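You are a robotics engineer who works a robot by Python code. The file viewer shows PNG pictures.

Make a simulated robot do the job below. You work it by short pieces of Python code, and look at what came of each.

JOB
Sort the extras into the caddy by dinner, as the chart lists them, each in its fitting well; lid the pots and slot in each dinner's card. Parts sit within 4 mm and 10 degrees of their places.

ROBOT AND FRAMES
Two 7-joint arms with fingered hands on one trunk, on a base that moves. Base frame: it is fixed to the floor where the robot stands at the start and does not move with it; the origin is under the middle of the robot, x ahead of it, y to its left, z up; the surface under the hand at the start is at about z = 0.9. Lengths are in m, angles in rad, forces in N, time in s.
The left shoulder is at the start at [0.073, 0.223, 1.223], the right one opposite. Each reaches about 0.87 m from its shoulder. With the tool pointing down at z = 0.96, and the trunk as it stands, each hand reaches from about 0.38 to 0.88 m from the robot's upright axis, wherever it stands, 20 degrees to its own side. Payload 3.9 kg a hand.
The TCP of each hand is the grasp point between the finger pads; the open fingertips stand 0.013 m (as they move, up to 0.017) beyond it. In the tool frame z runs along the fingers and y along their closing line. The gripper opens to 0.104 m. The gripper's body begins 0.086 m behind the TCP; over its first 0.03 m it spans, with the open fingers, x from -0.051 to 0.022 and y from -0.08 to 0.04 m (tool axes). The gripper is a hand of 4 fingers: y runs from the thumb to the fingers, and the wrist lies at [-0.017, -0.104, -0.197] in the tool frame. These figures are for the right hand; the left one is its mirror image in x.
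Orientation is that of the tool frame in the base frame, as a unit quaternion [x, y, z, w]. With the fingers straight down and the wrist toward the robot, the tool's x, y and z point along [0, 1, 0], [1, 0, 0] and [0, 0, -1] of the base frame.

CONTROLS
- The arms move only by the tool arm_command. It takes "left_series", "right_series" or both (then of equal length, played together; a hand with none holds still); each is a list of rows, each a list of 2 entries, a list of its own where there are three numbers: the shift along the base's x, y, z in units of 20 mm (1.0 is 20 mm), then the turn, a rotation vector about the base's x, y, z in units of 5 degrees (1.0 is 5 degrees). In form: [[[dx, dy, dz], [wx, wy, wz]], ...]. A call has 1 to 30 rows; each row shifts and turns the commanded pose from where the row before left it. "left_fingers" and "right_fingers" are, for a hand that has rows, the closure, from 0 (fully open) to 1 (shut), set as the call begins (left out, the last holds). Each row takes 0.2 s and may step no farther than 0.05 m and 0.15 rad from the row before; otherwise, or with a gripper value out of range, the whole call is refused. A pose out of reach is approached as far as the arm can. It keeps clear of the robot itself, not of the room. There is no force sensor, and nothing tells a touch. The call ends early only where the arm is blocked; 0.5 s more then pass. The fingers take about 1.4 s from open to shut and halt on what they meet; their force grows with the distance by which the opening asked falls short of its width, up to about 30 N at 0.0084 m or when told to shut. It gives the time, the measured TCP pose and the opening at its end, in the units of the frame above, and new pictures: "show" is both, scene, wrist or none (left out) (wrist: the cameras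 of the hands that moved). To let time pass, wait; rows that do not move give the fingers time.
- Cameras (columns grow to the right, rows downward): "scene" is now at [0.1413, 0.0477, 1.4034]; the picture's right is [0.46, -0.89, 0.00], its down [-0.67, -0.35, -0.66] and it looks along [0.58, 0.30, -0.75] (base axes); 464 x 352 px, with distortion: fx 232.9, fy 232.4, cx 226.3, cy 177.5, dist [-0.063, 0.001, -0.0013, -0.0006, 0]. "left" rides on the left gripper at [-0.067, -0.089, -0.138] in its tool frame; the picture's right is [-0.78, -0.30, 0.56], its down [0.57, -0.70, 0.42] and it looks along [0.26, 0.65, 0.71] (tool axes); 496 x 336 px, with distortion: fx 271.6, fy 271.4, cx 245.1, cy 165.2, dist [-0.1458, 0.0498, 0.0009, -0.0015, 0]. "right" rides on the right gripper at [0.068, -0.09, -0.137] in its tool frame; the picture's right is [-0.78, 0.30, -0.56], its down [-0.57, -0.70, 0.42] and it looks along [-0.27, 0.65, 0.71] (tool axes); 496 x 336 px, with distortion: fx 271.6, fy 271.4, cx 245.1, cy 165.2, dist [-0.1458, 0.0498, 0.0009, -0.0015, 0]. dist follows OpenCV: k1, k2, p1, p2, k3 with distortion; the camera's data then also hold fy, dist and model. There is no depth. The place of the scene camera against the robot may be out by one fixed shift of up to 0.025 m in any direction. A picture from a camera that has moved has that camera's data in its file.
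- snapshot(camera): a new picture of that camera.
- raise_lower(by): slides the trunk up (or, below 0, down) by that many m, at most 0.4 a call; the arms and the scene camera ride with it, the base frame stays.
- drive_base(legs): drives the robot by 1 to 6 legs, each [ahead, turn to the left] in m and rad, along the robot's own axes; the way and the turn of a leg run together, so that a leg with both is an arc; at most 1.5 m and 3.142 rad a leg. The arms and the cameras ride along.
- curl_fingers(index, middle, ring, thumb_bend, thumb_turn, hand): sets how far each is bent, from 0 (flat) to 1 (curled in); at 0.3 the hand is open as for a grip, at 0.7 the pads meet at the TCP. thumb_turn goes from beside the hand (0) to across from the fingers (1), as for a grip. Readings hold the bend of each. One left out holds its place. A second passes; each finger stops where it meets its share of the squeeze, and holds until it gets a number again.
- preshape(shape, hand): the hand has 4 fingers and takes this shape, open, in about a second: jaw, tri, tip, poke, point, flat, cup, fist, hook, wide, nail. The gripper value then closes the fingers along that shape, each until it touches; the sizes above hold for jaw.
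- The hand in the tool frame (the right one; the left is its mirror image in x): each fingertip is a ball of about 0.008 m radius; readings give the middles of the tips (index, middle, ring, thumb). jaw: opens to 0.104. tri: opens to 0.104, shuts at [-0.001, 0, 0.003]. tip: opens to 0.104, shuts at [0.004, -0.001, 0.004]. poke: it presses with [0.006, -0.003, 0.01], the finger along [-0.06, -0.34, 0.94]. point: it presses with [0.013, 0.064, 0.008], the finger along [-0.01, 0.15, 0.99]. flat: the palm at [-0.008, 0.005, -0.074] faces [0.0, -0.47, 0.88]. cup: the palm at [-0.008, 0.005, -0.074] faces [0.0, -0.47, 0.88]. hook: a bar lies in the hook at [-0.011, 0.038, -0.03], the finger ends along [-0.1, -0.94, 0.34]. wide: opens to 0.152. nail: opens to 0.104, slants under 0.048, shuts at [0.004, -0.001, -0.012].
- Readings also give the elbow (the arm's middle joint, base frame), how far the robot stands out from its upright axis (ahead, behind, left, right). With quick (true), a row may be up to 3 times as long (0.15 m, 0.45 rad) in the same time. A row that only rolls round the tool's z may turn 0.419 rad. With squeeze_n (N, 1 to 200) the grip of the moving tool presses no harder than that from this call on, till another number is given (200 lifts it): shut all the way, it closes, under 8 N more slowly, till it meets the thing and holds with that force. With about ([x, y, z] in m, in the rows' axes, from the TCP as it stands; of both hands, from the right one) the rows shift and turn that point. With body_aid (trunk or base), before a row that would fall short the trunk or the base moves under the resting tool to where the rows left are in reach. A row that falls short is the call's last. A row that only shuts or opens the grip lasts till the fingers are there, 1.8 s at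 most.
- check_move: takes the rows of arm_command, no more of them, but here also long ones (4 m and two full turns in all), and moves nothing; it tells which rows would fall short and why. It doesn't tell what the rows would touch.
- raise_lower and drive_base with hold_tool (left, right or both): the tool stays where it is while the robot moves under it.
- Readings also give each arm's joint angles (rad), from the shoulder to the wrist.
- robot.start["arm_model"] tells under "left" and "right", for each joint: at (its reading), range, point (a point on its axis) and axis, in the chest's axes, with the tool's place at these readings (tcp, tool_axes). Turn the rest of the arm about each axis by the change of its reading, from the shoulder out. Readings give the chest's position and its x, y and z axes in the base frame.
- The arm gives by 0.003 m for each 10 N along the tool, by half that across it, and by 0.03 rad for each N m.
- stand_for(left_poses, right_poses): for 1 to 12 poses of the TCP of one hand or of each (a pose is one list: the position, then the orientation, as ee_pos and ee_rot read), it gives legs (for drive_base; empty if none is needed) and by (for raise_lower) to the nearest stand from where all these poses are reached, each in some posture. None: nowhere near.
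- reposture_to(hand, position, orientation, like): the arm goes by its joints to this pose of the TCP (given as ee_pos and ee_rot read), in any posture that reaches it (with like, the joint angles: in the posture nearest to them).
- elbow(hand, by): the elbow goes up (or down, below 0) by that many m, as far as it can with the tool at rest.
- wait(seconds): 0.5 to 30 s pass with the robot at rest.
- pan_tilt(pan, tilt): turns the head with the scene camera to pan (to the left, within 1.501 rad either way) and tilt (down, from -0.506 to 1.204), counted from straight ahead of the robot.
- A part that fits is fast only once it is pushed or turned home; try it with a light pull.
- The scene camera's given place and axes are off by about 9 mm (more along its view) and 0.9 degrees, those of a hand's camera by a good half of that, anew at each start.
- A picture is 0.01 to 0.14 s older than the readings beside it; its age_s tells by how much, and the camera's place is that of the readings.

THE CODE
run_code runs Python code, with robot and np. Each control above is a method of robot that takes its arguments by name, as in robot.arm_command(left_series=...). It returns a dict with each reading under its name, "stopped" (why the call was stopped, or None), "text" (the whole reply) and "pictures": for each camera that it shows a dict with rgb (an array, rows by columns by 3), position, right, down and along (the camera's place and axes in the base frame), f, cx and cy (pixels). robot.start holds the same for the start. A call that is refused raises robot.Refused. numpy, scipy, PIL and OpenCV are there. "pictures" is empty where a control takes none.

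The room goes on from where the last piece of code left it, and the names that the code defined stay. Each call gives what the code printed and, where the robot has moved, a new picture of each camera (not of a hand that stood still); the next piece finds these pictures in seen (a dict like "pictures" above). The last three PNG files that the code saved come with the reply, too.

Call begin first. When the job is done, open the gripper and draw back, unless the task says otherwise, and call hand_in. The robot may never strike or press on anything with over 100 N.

Request:
begin()

```text
The code runs in /workdir/runs/start0.
time_s: 0.0
left_ee_pos: [0.4515, 0.4034, 1.1629]
left_ee_rot: [0.708, 0.707, 0.0, 0.0]
left_width: 0.1034
left_shape: jaw
left_bend: [0.3, 0.3, 0.3, 0.3, 0.98]
left_fingertips: [[-0.0128, 0.0589, 0.0029], [0.0108, 0.0605, 0.0039], [0.0352, 0.0602, 0.0002], [-0.0002, -0.0594, 0.0008]]
left_joint angles: [0.162, 1.002, 0.527, 2.297, 1.14, -1.874, 0.415]
left_elbow: [0.1335, 0.4724, 1.0859]
right_ee_pos: [0.5031, -0.0463, 1.222]
right_ee_rot: [0.707, 0.707, 0.0, 0.0]
right_width: 0.1034
right_shape: jaw
right_bend: [0.3, 0.3, 0.3, 0.3, 0.98]
right_fingertips: [[0.0115, 0.0596, 0.0026], [-0.0102, 0.0607, 0.0042], [-0.0347, 0.0589, 0.0004], [-0.0006, -0.0594, 0.001]]
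right_joint angles: [1.548, 1.014, -0.833, 1.85, -1.859, 1.728, -2.053]
right_elbow: [0.3233, -0.378, 1.3083]
trunk travel left (down, up): [-0.675, 0.265]
robot x, y, heading: [-0.0029, 0.0013, 0.0]
stands out: [0.581, 0.235, 0.55, 0.45]
chest position: [-0.0007, 0.0007, 1.222]
chest axes: [[1.0, 0.0, -0.0002], [0.0, 1.0, -0.0001], [0.0002, 0.0001, 1.0]]
head pan, tilt: [0.482, 0.853]
at 0 s; pictures: scene, right, left
```

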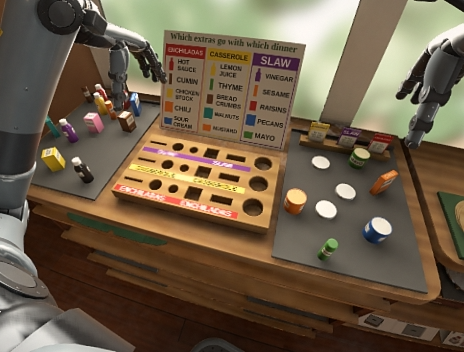

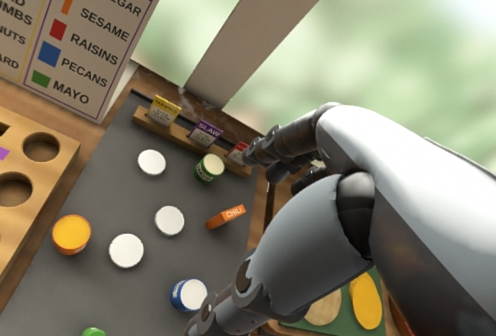

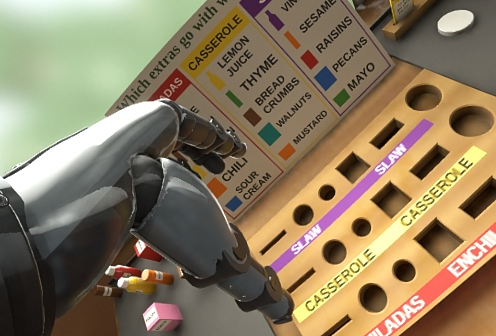

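```python
import cv2, json
from PIL import Image
print(robot.start.keys())
for k,v in robot.start['pictures'].items():
    print(k, {a:(b if a!='rgb' else b.shape) for a,b in v.items()})
print(robot.start['arm_model'])
def up(img,name,s=3,box=None):
    if box is not None:
        x0,y0,x1,y1=box; img=img[y0:y1,x0:x1]
    Image.fromarray(cv2.resize(img,None,fx=s,fy=s,interpolation=cv2.INTER_CUBIC)).save(name)
P=robot.start['pictures']
up(P['scene']['rgb'],'a.png');up(P['left']['rgb'],'b.png');up(P['right']['rgb'],'c.png')
import time
print([x for x in dir(robot) if not x.startswith('_')])
```

```text
dict_keys(['stopped', 'text', 'time_s', 'left_ee_pos', 'left_ee_rot', 'left_width', 'left_shape', 'left_bend', 'left_fingertips', 'left_joint angles', 'left_elbow', 'right_ee_pos', 'right_ee_rot', 'right_width', 'right_shape', 'right_bend', 'right_fingertips', 'right_joint angles', 'right_elbow', 'trunk travel left (down, up)', 'robot x, y, heading', 'stands out', 'chest position', 'chest axes', 'head pan, tilt', 'pictures', 'arm_model'])
scene {'position': array([0.1413, 0.0477, 1.4034]), 'right': array([ 0.4631, -0.8863,  0.    ]), 'down': array([-0.6684, -0.3492, -0.6567]), 'along': array([ 0.5821,  0.3041, -0.7541]), 'f': 232.9, 'cx': 226.3, 'cy': 177.5, 'fy': 232.4, 'dist': array([-0.063 ,  0.001 , -0.0013, -0.0006,  0.    ]), 'model': 'radial', 'age_s': 0.034, 'rgb': (352, 464, 3)}
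right {'position': array([0.4121, 0.0202, 1.3601]), 'right': array([ 0.2968, -0.7765,  0.5559]), 'down': array([-0.7019, -0.5721, -0.4242]), 'along': array([ 0.6474, -0.2643, -0.7148]), 'f': 271.6, 'cx': 245.1, 'cy': 165.2, 'fy': 271.4, 'dist': array([-0.1458,  0.0498,  0.0009, -0.0015,  0.    ]), 'model': 'radial', 'age_s': 0.022, 'rgb': (336, 496, 3)}
left {'position': array([0.3614, 0.3375, 1.3014]), 'right': array([-0.2962, -0.7758, -0.5572]), 'down': array([-0.7014,  0.5726, -0.4245]), 'along': array([ 0.6484,  0.265 , -0.7137]), 'f': 271.6, 'cx': 245.1, 'cy': 165.2, 'fy': 271.4, 'dist': array([-0.1458,  0.0498,  0.0009, -0.0015,  0.    ]), 'model': 'radial', 'age_s': 0.029, 'rgb': (336, 496, 3)}
{'left': {'at': [0.16162, 1.00147, 0.52726, 2.2972, 1.14005, -1.87518, 0.41486], 'range': [[-1.15192, 2.96706], [-0.40143, 2.56563], [-2.56563, 2.56563], [0.03491, 2.51327], [-2.86234, 2.86234], [-2.00713, 2.00713], [-3.00197, 3.00197]], 'point': [[0.0698, 0.1534, 0.0001], [0.0731, 0.2229, 0.0004], [0.0838, 0.2957, -0.0456], [0.1325, 0.4725, -0.1363], [0.2075, 0.4538, -0.0537], [0.347, 0.421, 0.1385], [0.3801, 0.421, 0.0946]], 'axis': [[0.0, -0.9553, -0.2956], [0.9869, -0.0476, 0.1539], [-0.123, -0.8394, 0.5294], [0.5865, -0.4918, -0.6435], [-0.5168, 0.3845, -0.7649], [-0.3217, -0.9152, -0.2427], [-0.602, -0.0001, 0.7985]], 'slides': [False, False, False, False, False, False, False], 'tcp': [0.4515, 0.4042, -0.058], 'tool_axes': [[-0.0001, 1.0, 0.0001], [1.0, 0.0001, 0.0003], [0.0003, 0.0001, -1.0]]}, 'right': {'at': [1.54828, 1.01421, -0.83287, 1.85057, -1.8593, 1.72718, -2.05251], 'range': [[-1.15192, 2.96706], [-0.40143, 2.56563], [-2.56563, 2.56563], [0.03491, 2.51327], [-2.86234, 2.86234], [-2.00713, 2.00713], [-3.00197, 3.00197]], 'point': [[0.0698, -0.1537, 0.0001],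 [0.0903, -0.2172, 0.0192], [0.1559, -0.272, 0.0346], [0.3237, -0.3779, 0.0845], [0.379, -0.2945, 0.137], [0.3984, -0.0631, 0.1969], [0.4315, -0.0631, 0.153]], 'axis': [[0.0, -0.9554, 0.2954], [-0.0223, -0.2954, -0.9551], [0.7554, -0.6308, 0.1774], [-0.4241, -0.2642, 0.8662], [0.2715, 0.8754, 0.4], [-0.7076, 0.4633, -0.5335], [0.6021, 0.0001, -0.7985]], 'slides': [False, False, False, False, False, False, False], 'tcp': [0.5029, -0.0463, 0.0004], 'tool_axes': [[-0.0001, 1.0, 0.0], [1.0, 0.0001, 0.0003], [0.0003, 0.0, -1.0]]}}
['Refused', 'start']
at 0 s; pictures: a.png, b.png, c.png
```

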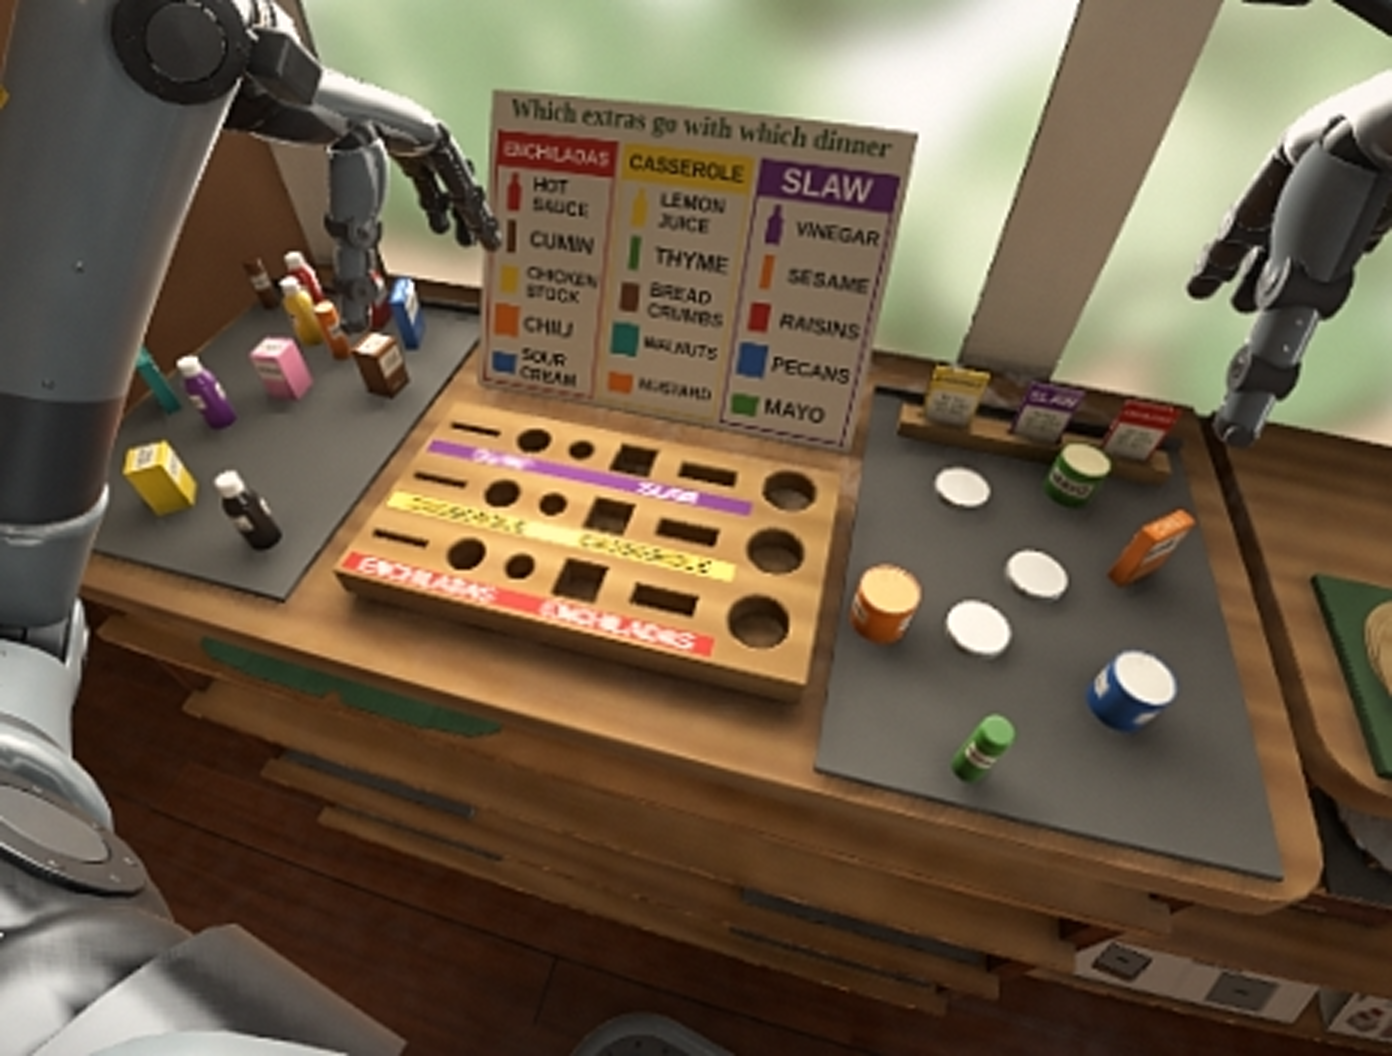

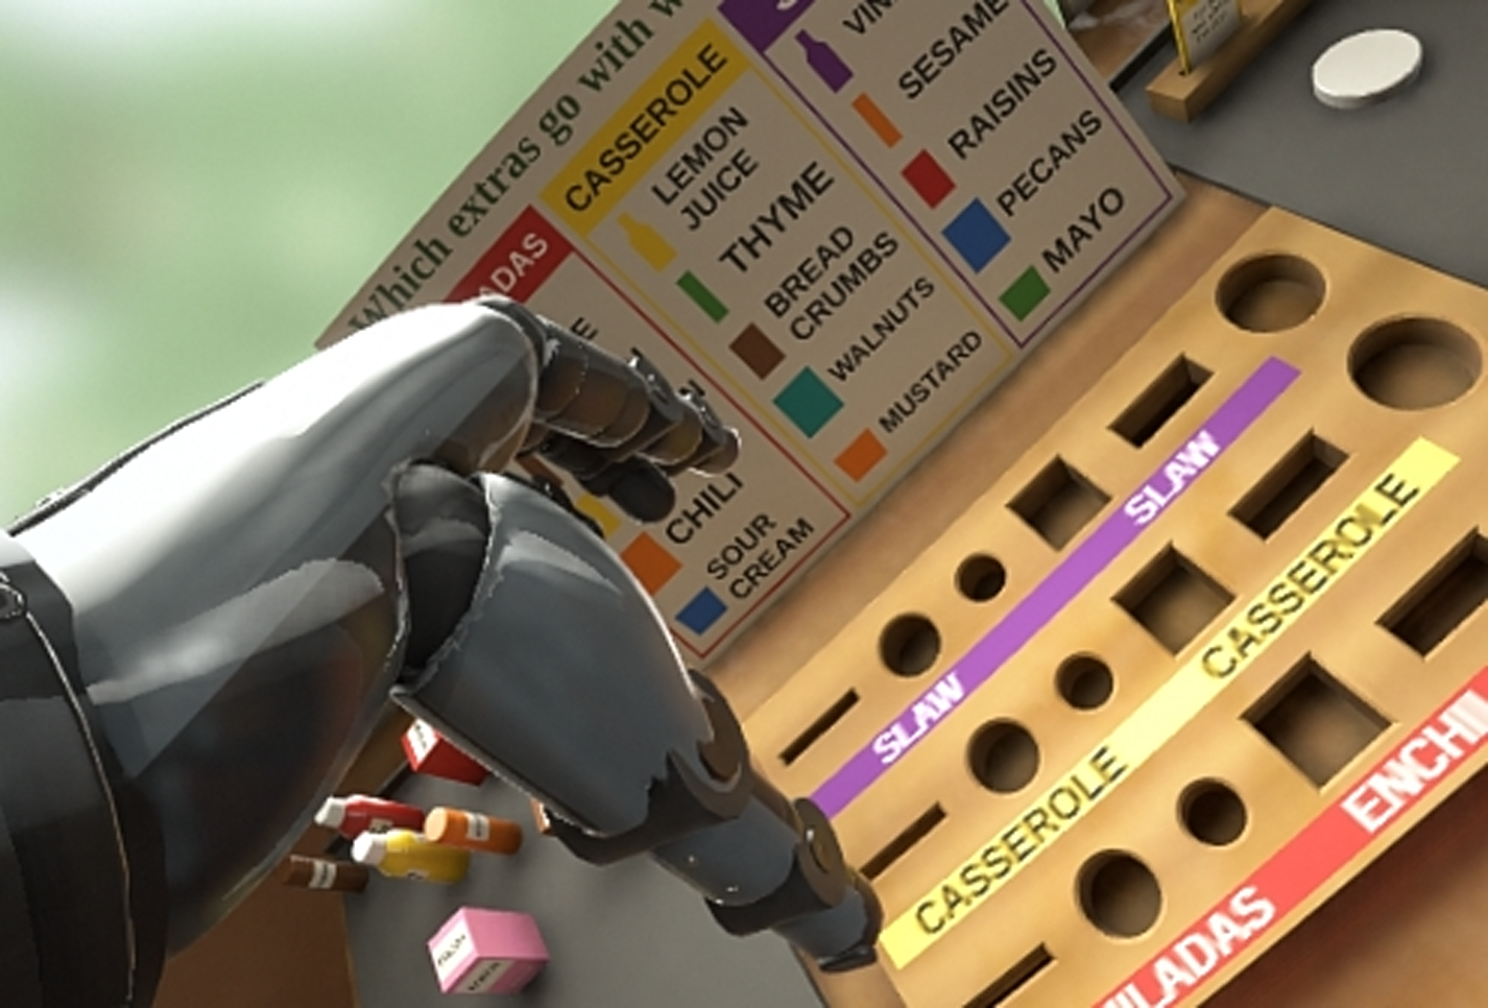

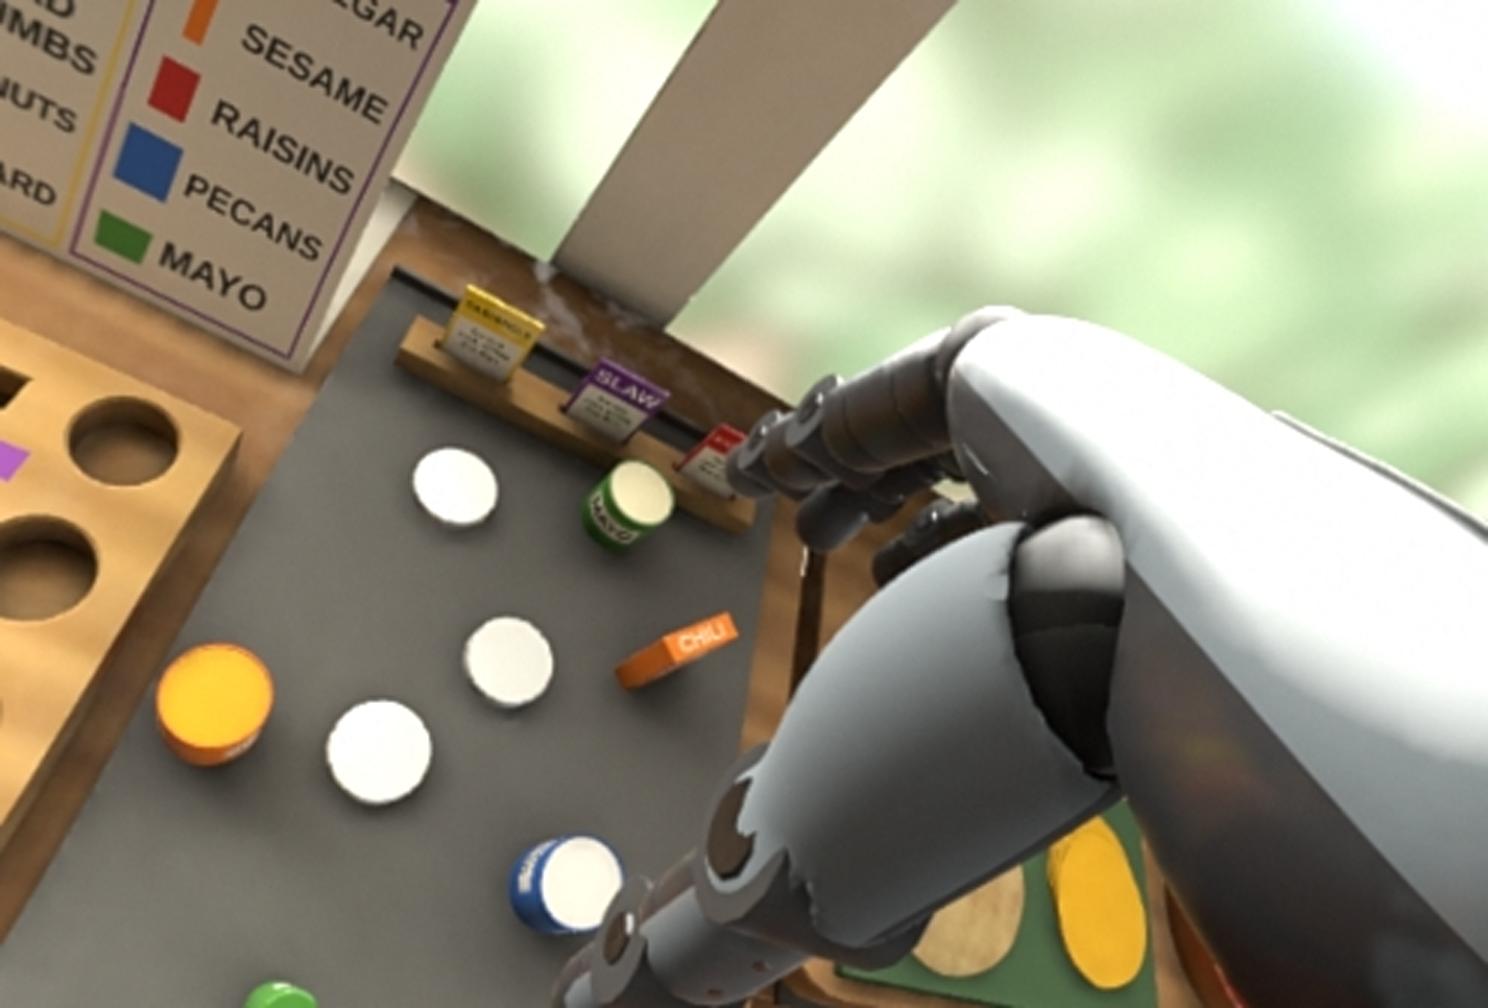

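```python
src = r'''
import numpy as np, cv2, pickle
from PIL import Image
from scipy.spatial.transform import Rotation as Rot
from scipy.optimize import least_squares
np.set_printoptions(precision=4,suppress=True,linewidth=160)
def Kmat(c): return np.array([[c['f'],0,c['cx']],[0,c['fy'],c['cy']],[0,0,1.]])
def camR(c):
    M=np.array([c['right'],c['down'],c['along']],float).T
    u,s,vt=np.linalg.svd(M); return u@vt
def proj(c,P):
    P=np.atleast_2d(np.asarray(P,float)); q=(P-c['position'])@camR(c)
    x=q[:,0]/q[:,2]; y=q[:,1]/q[:,2]; k1,k2,p1,p2,k3=c['dist']; r2=x*x+y*y
    d=1+k1*r2+k2*r2*r2+k3*r2**3
    xd=x*d+2*p1*x*y+p2*(r2+2*x*x); yd=y*d+p1*(r2+2*y*y)+2*p2*x*y
    return np.c_[c['f']*xd+c['cx'],c['fy']*yd+c['cy']]
def rays(c,uv):
    uv=np.atleast_2d(np.asarray(uv,float))
    n=cv2.undistortPointsIter(uv.reshape(-1,1,2),Kmat(c),np.array(c['dist'],float),None,None,(3,50,1e-9)).reshape(-1,2)
    d=np.c_[n,np.ones(len(n))]@camR(c).T
    return d/np.linalg.norm(d,axis=1)[:,None]
def onz(c,uv,z):
    d=rays(c,uv); t=(z-c['position'][2])/d[:,2]; return c['position']+d*t[:,None]
def tri(obs):
    A=np.zeros((3,3)); b=np.zeros(3)
    for c,uv in obs:
        d=rays(c,uv)[0]; M=np.eye(3)-np.outer(d,d); A+=M; b+=M@c['position']
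    p=np.linalg.solve(A,b)
    return p,[float(np.round(np.linalg.norm(proj(c,p)[0]-uv),1)) for c,uv in obs]
def up(img,name,s=2,box=None,grid=0):
    if isinstance(img,dict): img=img['rgb']
    x0=y0=0
    if box is not None:
        x0,y0,x1,y1=box; img=img[y0:y1,x0:x1]
    o=cv2.resize(img,None,fx=s,fy=s,interpolation=cv2.INTER_CUBIC)
    if grid:
        for x in range((x0//grid+1)*grid,x0+img.shape[1],grid):
            X=int((x-x0+.5)*s); cv2.line(o,(X,0),(X,8),(0,255,255),1); cv2.putText(o,str(x),(X-10,20),0,.35,(0,255,255),1)
        for y in range((y0//grid+1)*grid,y0+img.shape[0],grid):
            Y=int((y-y0+.5)*s); cv2.line(o,(0,Y),(8,Y),(0,255,255),1); cv2.putText(o,str(y),(10,Y+4),0,.35,(0,255,255),1)
    if name: Image.fromarray(o).save(name)
    return o
'''
open('lib1.py','w').write(src); exec(src)
S=robot.start['pictures']['scene'];L0=robot.start['pictures']['left'];R0=robot.start['pictures']['right']
def u3(x,y): return ((x+.5)/3-.5,(y+.5)/3-.5)
print('slaw pot well',tri([(S,u3(790,489)),(L0,u3(1271,292)),(R0,u3(123,440))]))
print('cass pot well',tri([(S,u3(775,551)),(L0,u3(1415,363)),(R0,u3(35,567))]))
print('lid far',tri([(S,u3(962,486)),(L0,u3(1367,64)),(R0,u3(456,486))]))
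print('ench bottle well',tri([(S,u3(466,553)),(L0,u3(1118,893))]))
print('slaw bottle well',tri([(S,u3(534,440)),(L0,u3(909,645))]))
print('pink top',tri([(S,u3(274,350)),(L0,u3(452,950))]))
for n,p in dict(matRfl=(817,769),matRfr=(1282,876),matLfr=(285,598),black=(262,540),yellow=(172,500),purple=(220,420),teal=(168,406),cumin=(268,300),pecan=(412,340),thyme=(972,770),sour=(1122,712),chili=(1130,575)).items():
    print(n,onz(S,u3(*p),0.9))
print('chart top',tri([(S,u3(494,91)),(L0,u3(316,345))]))
print('chart br',tri([(S,u3(849,452)),(L0,u3(1186,190)),(R0,u3(300,372))]))
```

```text
slaw pot well (array([0.5903, 0.1729, 0.9381]), [2.4, 3.4, 4.5])
cass pot well (array([0.5191, 0.1576, 0.9347]), [2.1, 4.4, 5.3])
lid far (array([0.6915, 0.0279, 0.9166]), [2.7, 3.4, 3.7])
ench bottle well (array([0.4005, 0.3922, 0.9317]), [1.1, 2.6])
slaw bottle well (array([0.5393, 0.418 , 0.9437]), [0.3, 0.6])
pink top (array([0.5075, 0.7319, 0.9715]), [2.4, 4.5])
matRfl [[0.3705 0.0523 0.9   ]]
matRfr [[ 0.4413 -0.2747  0.9   ]]
matLfr [[0.2963 0.5301 0.9   ]]
black [[0.3346 0.6055 0.9   ]]
yellow [[0.327  0.7368 0.9   ]]
purple [[0.4381 0.8001 0.9   ]]
teal [[0.4261 0.882  0.9   ]]
cumin [[0.6477 0.9648 0.9   ]]
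pecan [[0.6627 0.7074 0.9   ]]
thyme [[ 0.4223 -0.0525  0.9   ]]
sour [[ 0.5251 -0.1521  0.9   ]]
chili [[ 0.6784 -0.1459  0.9   ]]
chart top (array([0.7235, 0.5553, 1.1826]), [3.1, 5.8])
chart br (array([0.6987, 0.1442, 0.9097]), [1.6, 2.3, 3.4])
at 0 s; pictures: none, as the robot has not moved
```

```python
src2 = r'''
st=dict(robot.start)
PICS=[]
def pose(h,s=None):
    s=s or st
    return np.array(s[h+'_ee_pos'],float), Rot.from_quat(s[h+'_ee_rot'])
def upd(r,tag=''):
    for k,v in r.items():
        if k!='pictures': st[k]=v
    if r.get('stopped'): print('STOPPED:',r['stopped'])
    out={}
    for k,c in (r.get('pictures') or {}).items():
        c=dict(c); c['cam']=k; c['st']={a:b for a,b in st.items() if a not in('pictures','arm_model','text')}; c['id']=len(PICS); c['tag']=tag
        PICS.append(c); out[k]=c
    return out
def snap(cam,tag=''):
    return upd(robot.snapshot(camera=cam),tag)[cam]
R_DOWN=Rot.from_matrix(np.array([[0,1,0],[1,0,0],[0,0,-1.]]).T)
def down(yaw=0,pitch=0,roll=0):
    # degrees. yaw about z; pitch>0: fingers point forward (tool y side)
    return Rot.from_euler('z',yaw,degrees=True)*Rot.from_euler('y',-pitch,degrees=True)*Rot.from_euler('x',roll,degrees=True)*R_DOWN
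def mkrows(dp,rv,step=0.03,rstep=0.1,ease=True):
    dp=np.asarray(dp,float); rv=np.asarray(rv,float)
    n=max(1,int(np.ceil(max(np.linalg.norm(dp)/step,np.linalg.norm(rv)/rstep)-1e-9)))
    w=np.ones(n)
    if ease and n>=2: w=np.r_[.5,np.ones(n-1),.5]
    w=w/w.sum()
    return [[(dp*k/0.02).tolist(),(rv*k/np.radians(5)).tolist()] for k in w]
def play(h,rows,**kw):
    r=None
    for i in range(0,len(rows),30):
        r=robot.arm_command(**{h+'_series':rows[i:i+30]},**kw); upd(r)
        if r.get('stopped'): break
    return r
def rel(h,dp,rv=(0,0,0),step=0.03,rstep=0.1,**kw):
    return play(h,mkrows(dp,rv,step,rstep),**kw)
def err(h,p,R):
    p0,R0=pose(h); return np.asarray(p)-p0,(R*R0.inv()).as_rotvec()
def go(h,p=None,R=None,step=0.035,rstep=0.12,fix=1,tol=0.0008,**kw):
    p0,R0=pose(h)
    p=p0 if p is None else np.asarray(p,float); R=R0 if R is None else R
    dp,rv=err(h,p,R); r=rel(h,dp,rv,step,rstep,**kw)
    for i in range(fix):
        if r.get('stopped'): break
        dp,rv=err(h,p,R)
        if np.linalg.norm(dp)>0.02: break
        if np.linalg.norm(dp)>tol or np.linalg.norm(rv)>0.008: r=rel(h,dp,rv,step,rstep)
    dp,rv=err(h,p,R)
    if np.linalg.norm(dp)>0.002 or np.linalg.norm(rv)>0.02: print('go resid',h,dp,np.degrees(rv))
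    return not r.get('stopped') and np.linalg.norm(dp)<0.005
def chk(h,way):
    p0,R0=pose(h); rows=[]
    for p,R in way:
        p=np.asarray(p,float)
        rows.append([((p-p0)/0.02).tolist(),((R*R0.inv()).as_rotvec()/np.radians(5)).tolist()]); p0,R0=p,R
    return robot.check_move(**{h+'_series':rows})
def fing(h,v,n=1,**kw):
    r=robot.arm_command(**{h+'_series':[[[0,0,0],[0,0,0]]]*n,h+'_fingers':float(v)},**kw); upd(r); return st[h+'_width']
def shape(h,s): upd(robot.preshape(shape=s,hand=h))
def look(pan,tilt): return upd(robot.pan_tilt(pan=pan,tilt=tilt))['scene']
def show(h):
    p,R=pose(h); print(h,p,R.as_quat(),'w',st[h+'_width'],'q',st[h+'_joint angles'],'elb',st[h+'_elbow'])
'''
open('lib2.py','w').write(src2); exec(src2)
upd(robot.start)
a=look(0.95,0.6); b=look(-0.1,0.7); c=look(0.3,1.2)
up(a,'a.png',2);up(b,'b.png',2);up(c,'c.png',2)
r=robot.snapshot(camera='left'); print(r['text'], r.keys())
```

```text
taken dict_keys(['stopped', 'text', 'taken', 'pictures'])
at 4 s; pictures: scene, a.png, b.png, c.png
```

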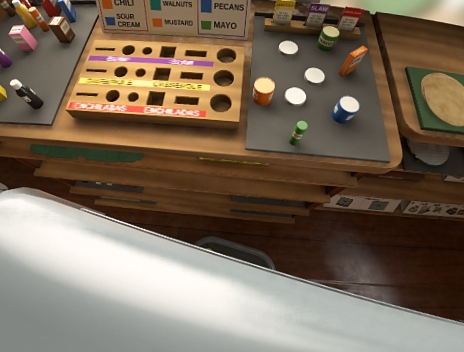

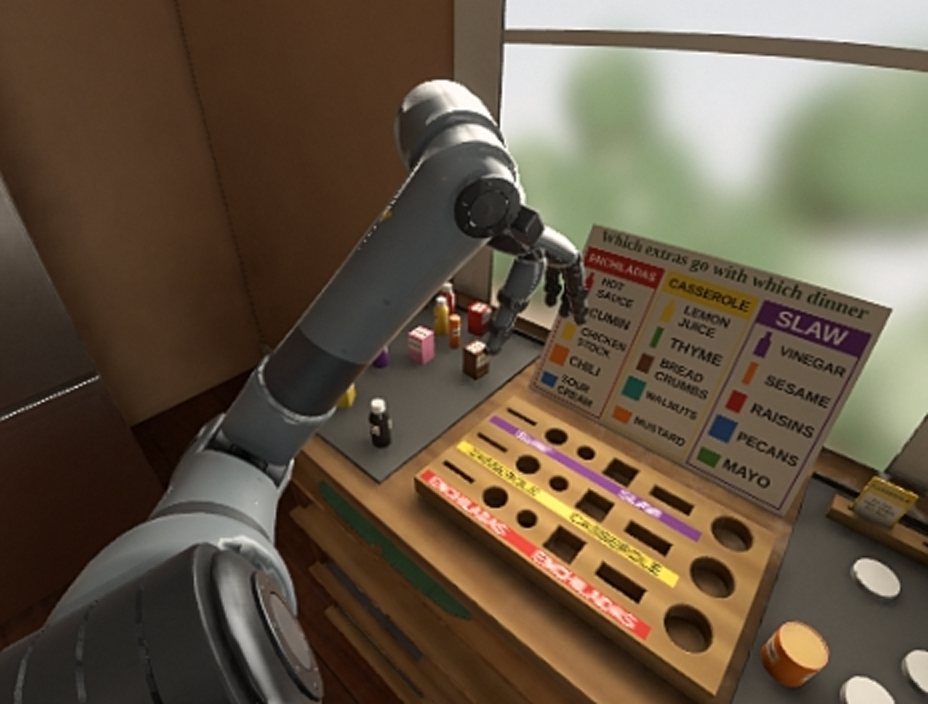

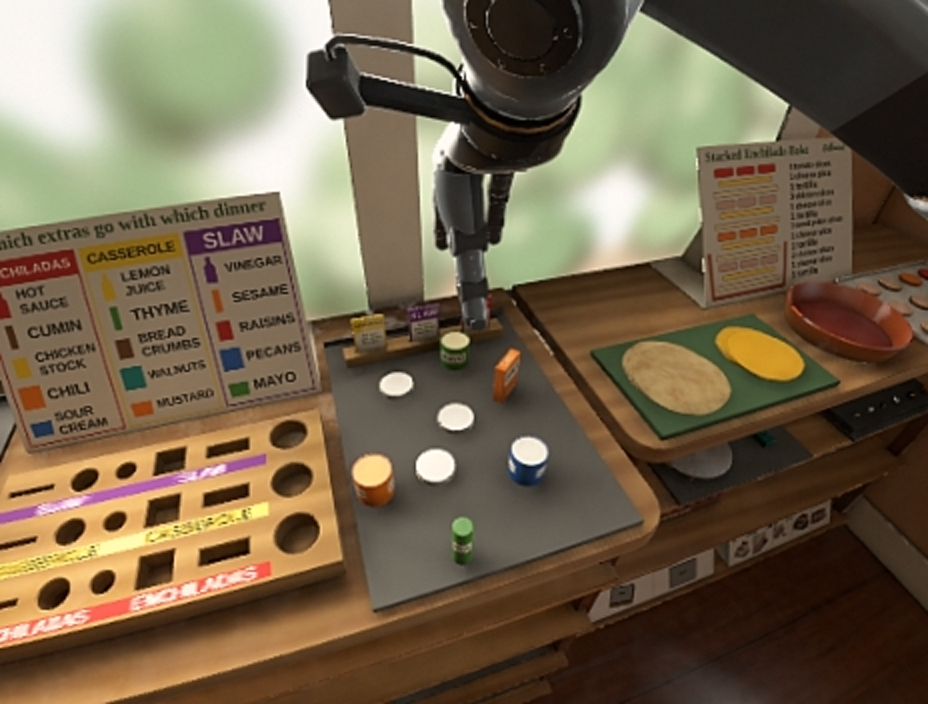

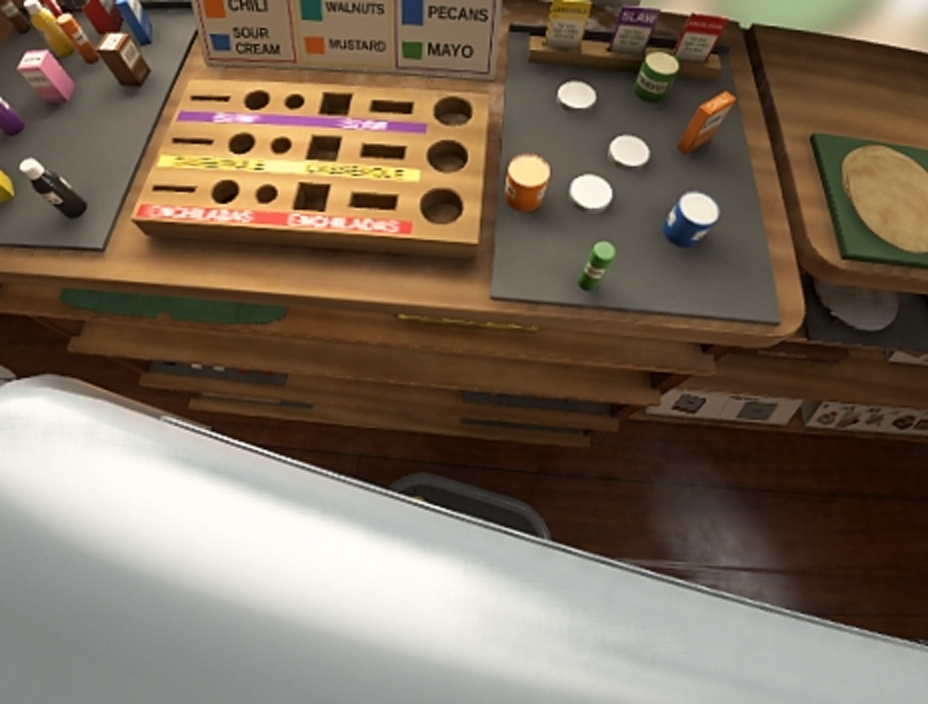

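```python
print(chk('left',[((0.36,0.62,1.16),down(35))])['text'])
print(chk('right',[((0.45,0.10,1.12),down(30))])['text'])
go('left',(0.36,0.62,1.16),down(35)); show('left')
go('right',(0.45,0.10,1.12),down(30)); show('right')
a=snap('left'); b=snap('right'); c=look(0.75,0.75)
up(a,'a.png',2);up(b,'b.png',2);up(c,'c.png',2)
print(a['position'],a['along'],pose('left')[0]+pose('left')[1].apply([-0.067,-0.089,-0.138]))
print(repr(st['left_ee_pos']),repr(st['left_ee_rot']),a['position'].tolist())
```

```text
every row is in reach
left fingertips at the last pose, as now bent (base frame): [[0.415, 0.645, 1.158], [0.403, 0.664, 1.157], [0.389, 0.684, 1.161], [0.311, 0.587, 1.16]]
every row is in reach
right fingertips at the last pose, as now bent (base frame): [[0.495, 0.14, 1.117], [0.507, 0.121, 1.116], [0.519, 0.099, 1.12], [0.398, 0.07, 1.119]]
left [0.3605 0.6209 1.1609] [ 0.4619  0.8869  0.     -0.002 ] w 0.1034 q [-0.284, 1.087, 0.958, 2.037, 1.005, -1.768, 0.438] elb [0.0273, 0.49, 1.1116]
right [0.4483 0.0999 1.121 ] [ 0.5    0.866  0.001 -0.002] w 0.1034 q [1.485, 0.698, -0.984, 1.881, -1.969, 1.438, -2.196] elb [0.3666, -0.3063, 1.2597]
[0.326  0.5153 1.2964] [ 0.375   0.5897 -0.7152] [0.3268 0.5147 1.2991]
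[0.3605, 0.6208, 1.161] [0.462, 0.887, -0.001, -0.003] [0.326, 0.5153, 1.2964]
at 10 s; pictures: scene, right, left, a.png, b.png, c.png
```

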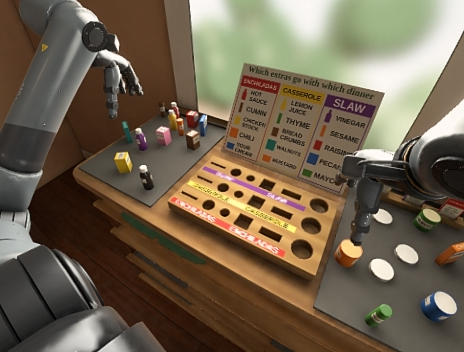

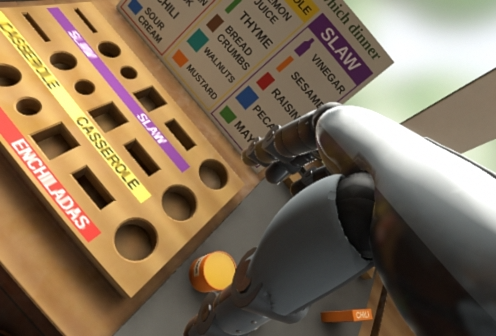

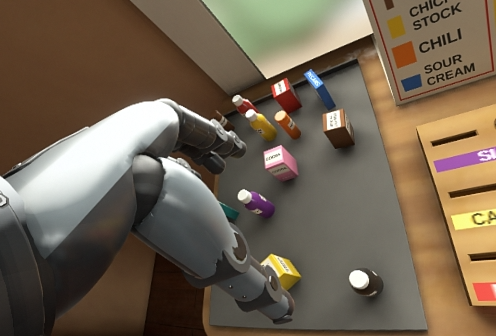

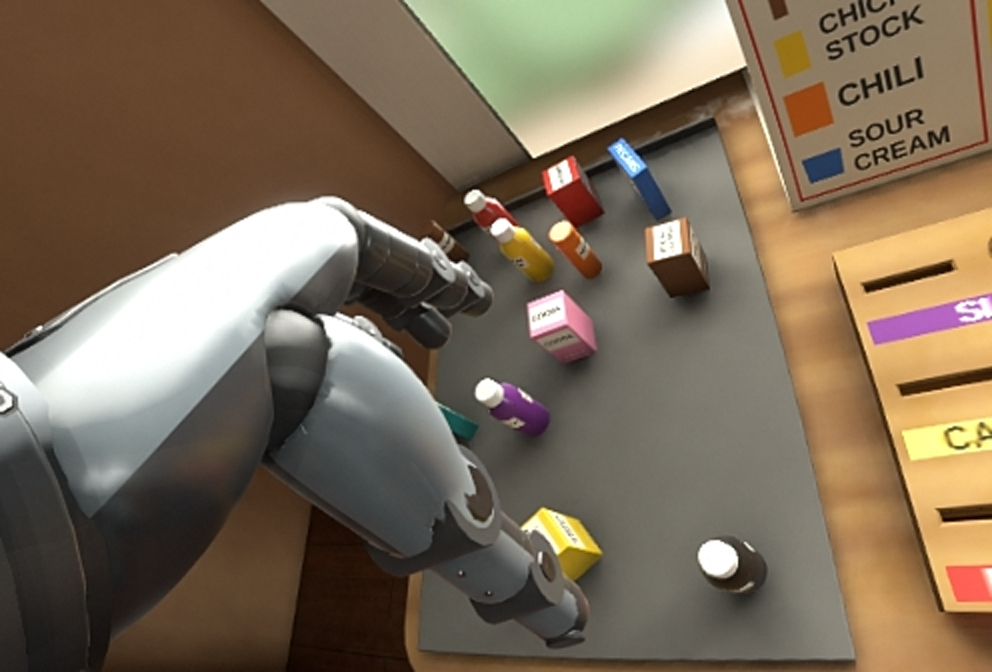

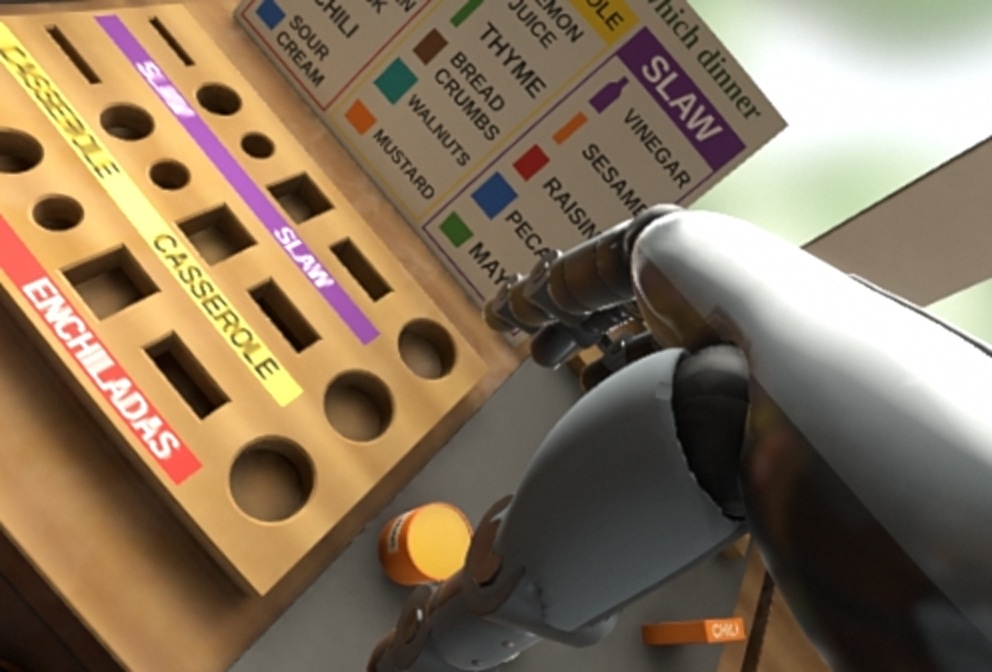

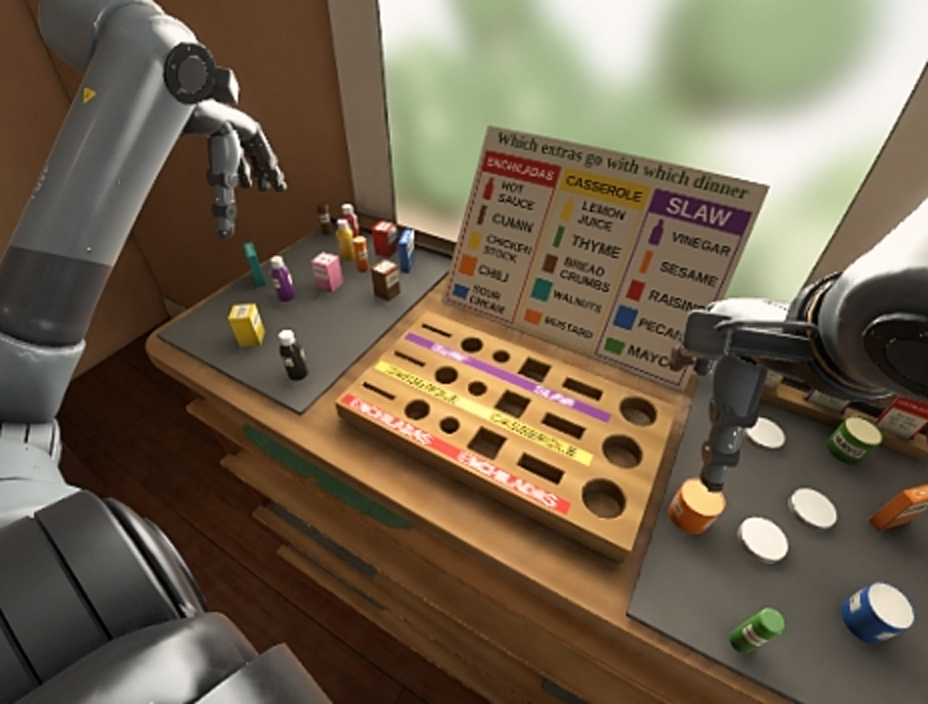

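```python
OFF={'left':np.array([-0.067,-0.089,-0.138]),'right':np.array([0.068,-0.09,-0.137])}
for i in range(3):
    upd(robot.wait(seconds=0.5))
    for h in ['left','right']:
        a=snap(h); p,R=pose(h)
        print(h,p,R.as_quat(),R.inv().apply(a['position']-p),R.inv().apply(a['along']),R.inv().apply(a['right']),st['chest position'],st['robot x, y, heading'])
for c in PICS:
    if c['cam']!='scene':
        p,R=pose(c['cam'],c['st']); print(c['id'],c['cam'],R.inv().apply(c['position']-p),R.inv().apply(c['along']),c['position'])
print(seen['left']['position'],seen['right']['position'])
```

```text
left [0.3605 0.6208 1.161 ] [ 0.4619  0.8869 -0.001  -0.003 ] [-0.0662 -0.0895 -0.1353] [0.2653 0.6487 0.7133] [-0.7749 -0.2967  0.558 ] [-0.0009, 0.0, 1.2221] [-0.0029, 0.0013, 0.0]
right [0.4483 0.0997 1.121 ] [ 0.5    0.866  0.001 -0.002] [ 0.0682 -0.0885 -0.1371] [-0.266   0.6475  0.7141] [-0.7775  0.2937 -0.556 ] [-0.0009, 0.0, 1.2221] [-0.0029, 0.0013, 0.0]
left [0.3605 0.6208 1.161 ] [ 0.4619  0.8869 -0.001  -0.003 ] [-0.0662 -0.0896 -0.1353] [0.2653 0.6487 0.7133] [-0.7749 -0.2967  0.558 ] [-0.0009, 0.0, 1.2221] [-0.0029, 0.0013, 0.0]
right [0.4483 0.0997 1.121 ] [ 0.5    0.866  0.001 -0.002] [ 0.0682 -0.0885 -0.1371] [-0.266   0.6475  0.7141] [-0.7775  0.2937 -0.556 ] [-0.0009, 0.0, 1.2221] [-0.0029, 0.0013, 0.0]
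left [0.3605 0.6208 1.161 ] [ 0.4619  0.8869 -0.001  -0.003 ] [-0.0662 -0.0896 -0.1353] [0.2653 0.6487 0.7133] [-0.7749 -0.2968  0.558 ] [-0.001, 0.0001, 1.2221] [-0.0029, 0.0013, 0.0]
right [0.4483 0.0997 1.121 ] [ 0.5    0.866  0.001 -0.002] [ 0.0682 -0.0885 -0.137 ] [-0.266   0.6475  0.7141] [-0.7775  0.2937 -0.556 ] [-0.001, 0.0001, 1.2221] [-0.0029, 0.0013, 0.0]
1 right [ 0.0665 -0.091  -0.1381] [-0.2643  0.6474  0.7148] [0.4121 0.0202 1.3601]
2 left [-0.066  -0.09   -0.1385] [0.2659 0.648  0.7137] [0.3614 0.3375 1.3014]
6 left [-0.0662 -0.0894 -0.1354] [0.2651 0.6485 0.7134] [0.326  0.5153 1.2964]
7 right [ 0.0682 -0.0885 -0.1371] [-0.266   0.6475  0.714 ] [0.3379 0.1142 1.2584]
9 left [-0.0662 -0.0895 -0.1353] [0.2653 0.6487 0.7133] [0.326  0.5151 1.2964]
10 right [ 0.0682 -0.0885 -0.1371] [-0.266   0.6475  0.7141] [0.3379 0.114  1.2584]
11 left [-0.0662 -0.0896 -0.1353] [0.2653 0.6487 0.7133] [0.3259 0.5151 1.2964]
12 right [ 0.0682 -0.0885 -0.1371] [-0.266   0.6475  0.7141] [0.3379 0.114  1.2584]
13 left [-0.0662 -0.0896 -0.1353] [0.2653 0.6487 0.7133] [0.3259 0.5151 1.2964]
14 right [ 0.0682 -0.0885 -0.137 ] [-0.266   0.6475  0.7141] [0.3379 0.114  1.2583]
[0.326  0.5151 1.2964] [0.3379 0.1139 1.2583]
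at 12 s; pictures: scene
```

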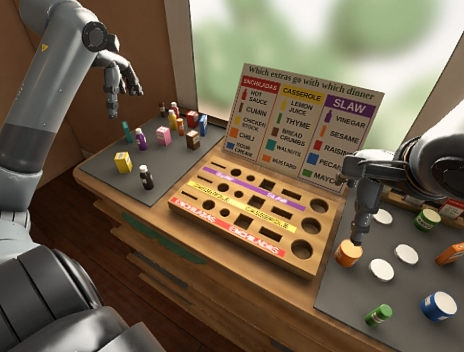

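```python
CAL=[]
def views(h,lst,tag):
    p0,R0=pose(h); out=[]
    for p,R in lst:
        p=np.array(p,float)
        t=chk(h,[(p,R)])['text']
        if not t.startswith('every'): print('skip',p,t[:200]); continue
        r=rel(h,p-p0,(R*R0.inv()).as_rotvec(),0.035,0.12)
        p0,R0=p,R
        c=snap(h,tag); c['cmd']=(p,R); out.append(c)
        pm,Rm=pose(h); pc=c['position']-R.apply(OFF[h])
        print(c['id'],'read-cmd',(pm-p)*1e3,'cam-cmd',(pc-p)*1e3,'rot',np.degrees((Rm*R.inv()).as_rotvec()).round(2),'chest',st['chest position'])
        if r.get('stopped'): break
    return out
def sheet(cs,name,cols=3,s=1):
    ims=[up(c,None,s) if isinstance(c,dict) else c for c in cs]
    H=max(i.shape[0] for i in ims);W_=max(i.shape[1] for i in ims)
    rows=(len(ims)+cols-1)//cols
    o=np.zeros((rows*H,min(cols,len(ims))*W_,3),np.uint8)
    for k,i in enumerate(ims): o[k//cols*H:k//cols*H+i.shape[0],k%cols*W_:k%cols*W_+i.shape[1]]=i
    Image.fromarray(o).save(name)
V=views('right',[((0.44,0.10,1.07),down(10)),((0.45,0.17,1.07),down(25)),((0.42,0.26,1.08),down(35)),((0.42,0.22,1.12),down(60,-10)),((0.50,0.17,1.08),down(55,-15)),((0.42,0.17,1.10),down(15,-20)),((0.44,0.10,1.06),down(20,-15,-15)),((0.42,0.12,1.08),down(20,10,15)),((0.50,0.05,1.08),down(45,0,0))],'cal')
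CAL+=V; sheet(V,'a.png')
```

```text
15 read-cmd [ 3.   1.5 -0.8] cam-cmd [ 0.6408  1.0614 -1.3   ] rot [0.   0.   0.14] chest [-0.0003, -0.0008, 1.2264]
16 read-cmd [ 0.3  1.2 -1.7] cam-cmd [ 0.7057  2.5067 -1.9   ] rot [-0.44 -0.26 -0.09] chest [-0.0002, -0.0006, 1.2263]
17 read-cmd [ 0.3  0.3 -1.1] cam-cmd [-0.0731  2.5195 -2.4   ] rot [-0.   -0.26 -0.18] chest [-0.0001, 0.0002, 1.2185]
18 read-cmd [ 1.5  1.2 -0.7] cam-cmd [ 1.4112  0.6556 -0.347 ] rot [ 0.24 -0.1   0.33] chest [-0.0001, 0.0006, 1.2185]
19 read-cmd [ 1.2  1.5 -0.2] cam-cmd [ 1.0273  2.3627 -1.2256] rot [-0.3  -0.02  0.28] chest [-0.0002, 0.0005, 1.2185]
20 read-cmd [1.7 2.6 0. ] cam-cmd [ 0.6301  1.9786 -0.9197] rot [ 0.06 -0.27  0.1 ] chest [0.0004, -0.0004, 1.2173]
21 read-cmd [ 1.6  0.8 -0.8] cam-cmd [ 0.7789  1.0351 -0.1165] rot [ 0.17 -0.01 -0.02] chest [0.0006, -0.0005, 1.2173]
22 read-cmd [ 1.6  0.3 -1.3] cam-cmd [ 0.6902  1.9168 -1.8254] rot [-0.08 -0.03 -0.28] chest [0.0007, -0.0007, 1.2173]
23 read-cmd [ 0.9  2.4 -1.5] cam-cmd [ 0.7229  2.6563 -0.6   ] rot [-0.15 -0.06 -0.03] chest [0.0007, -0.0008, 1.2173]
at 25 s; pictures: scene, right, a.png
```

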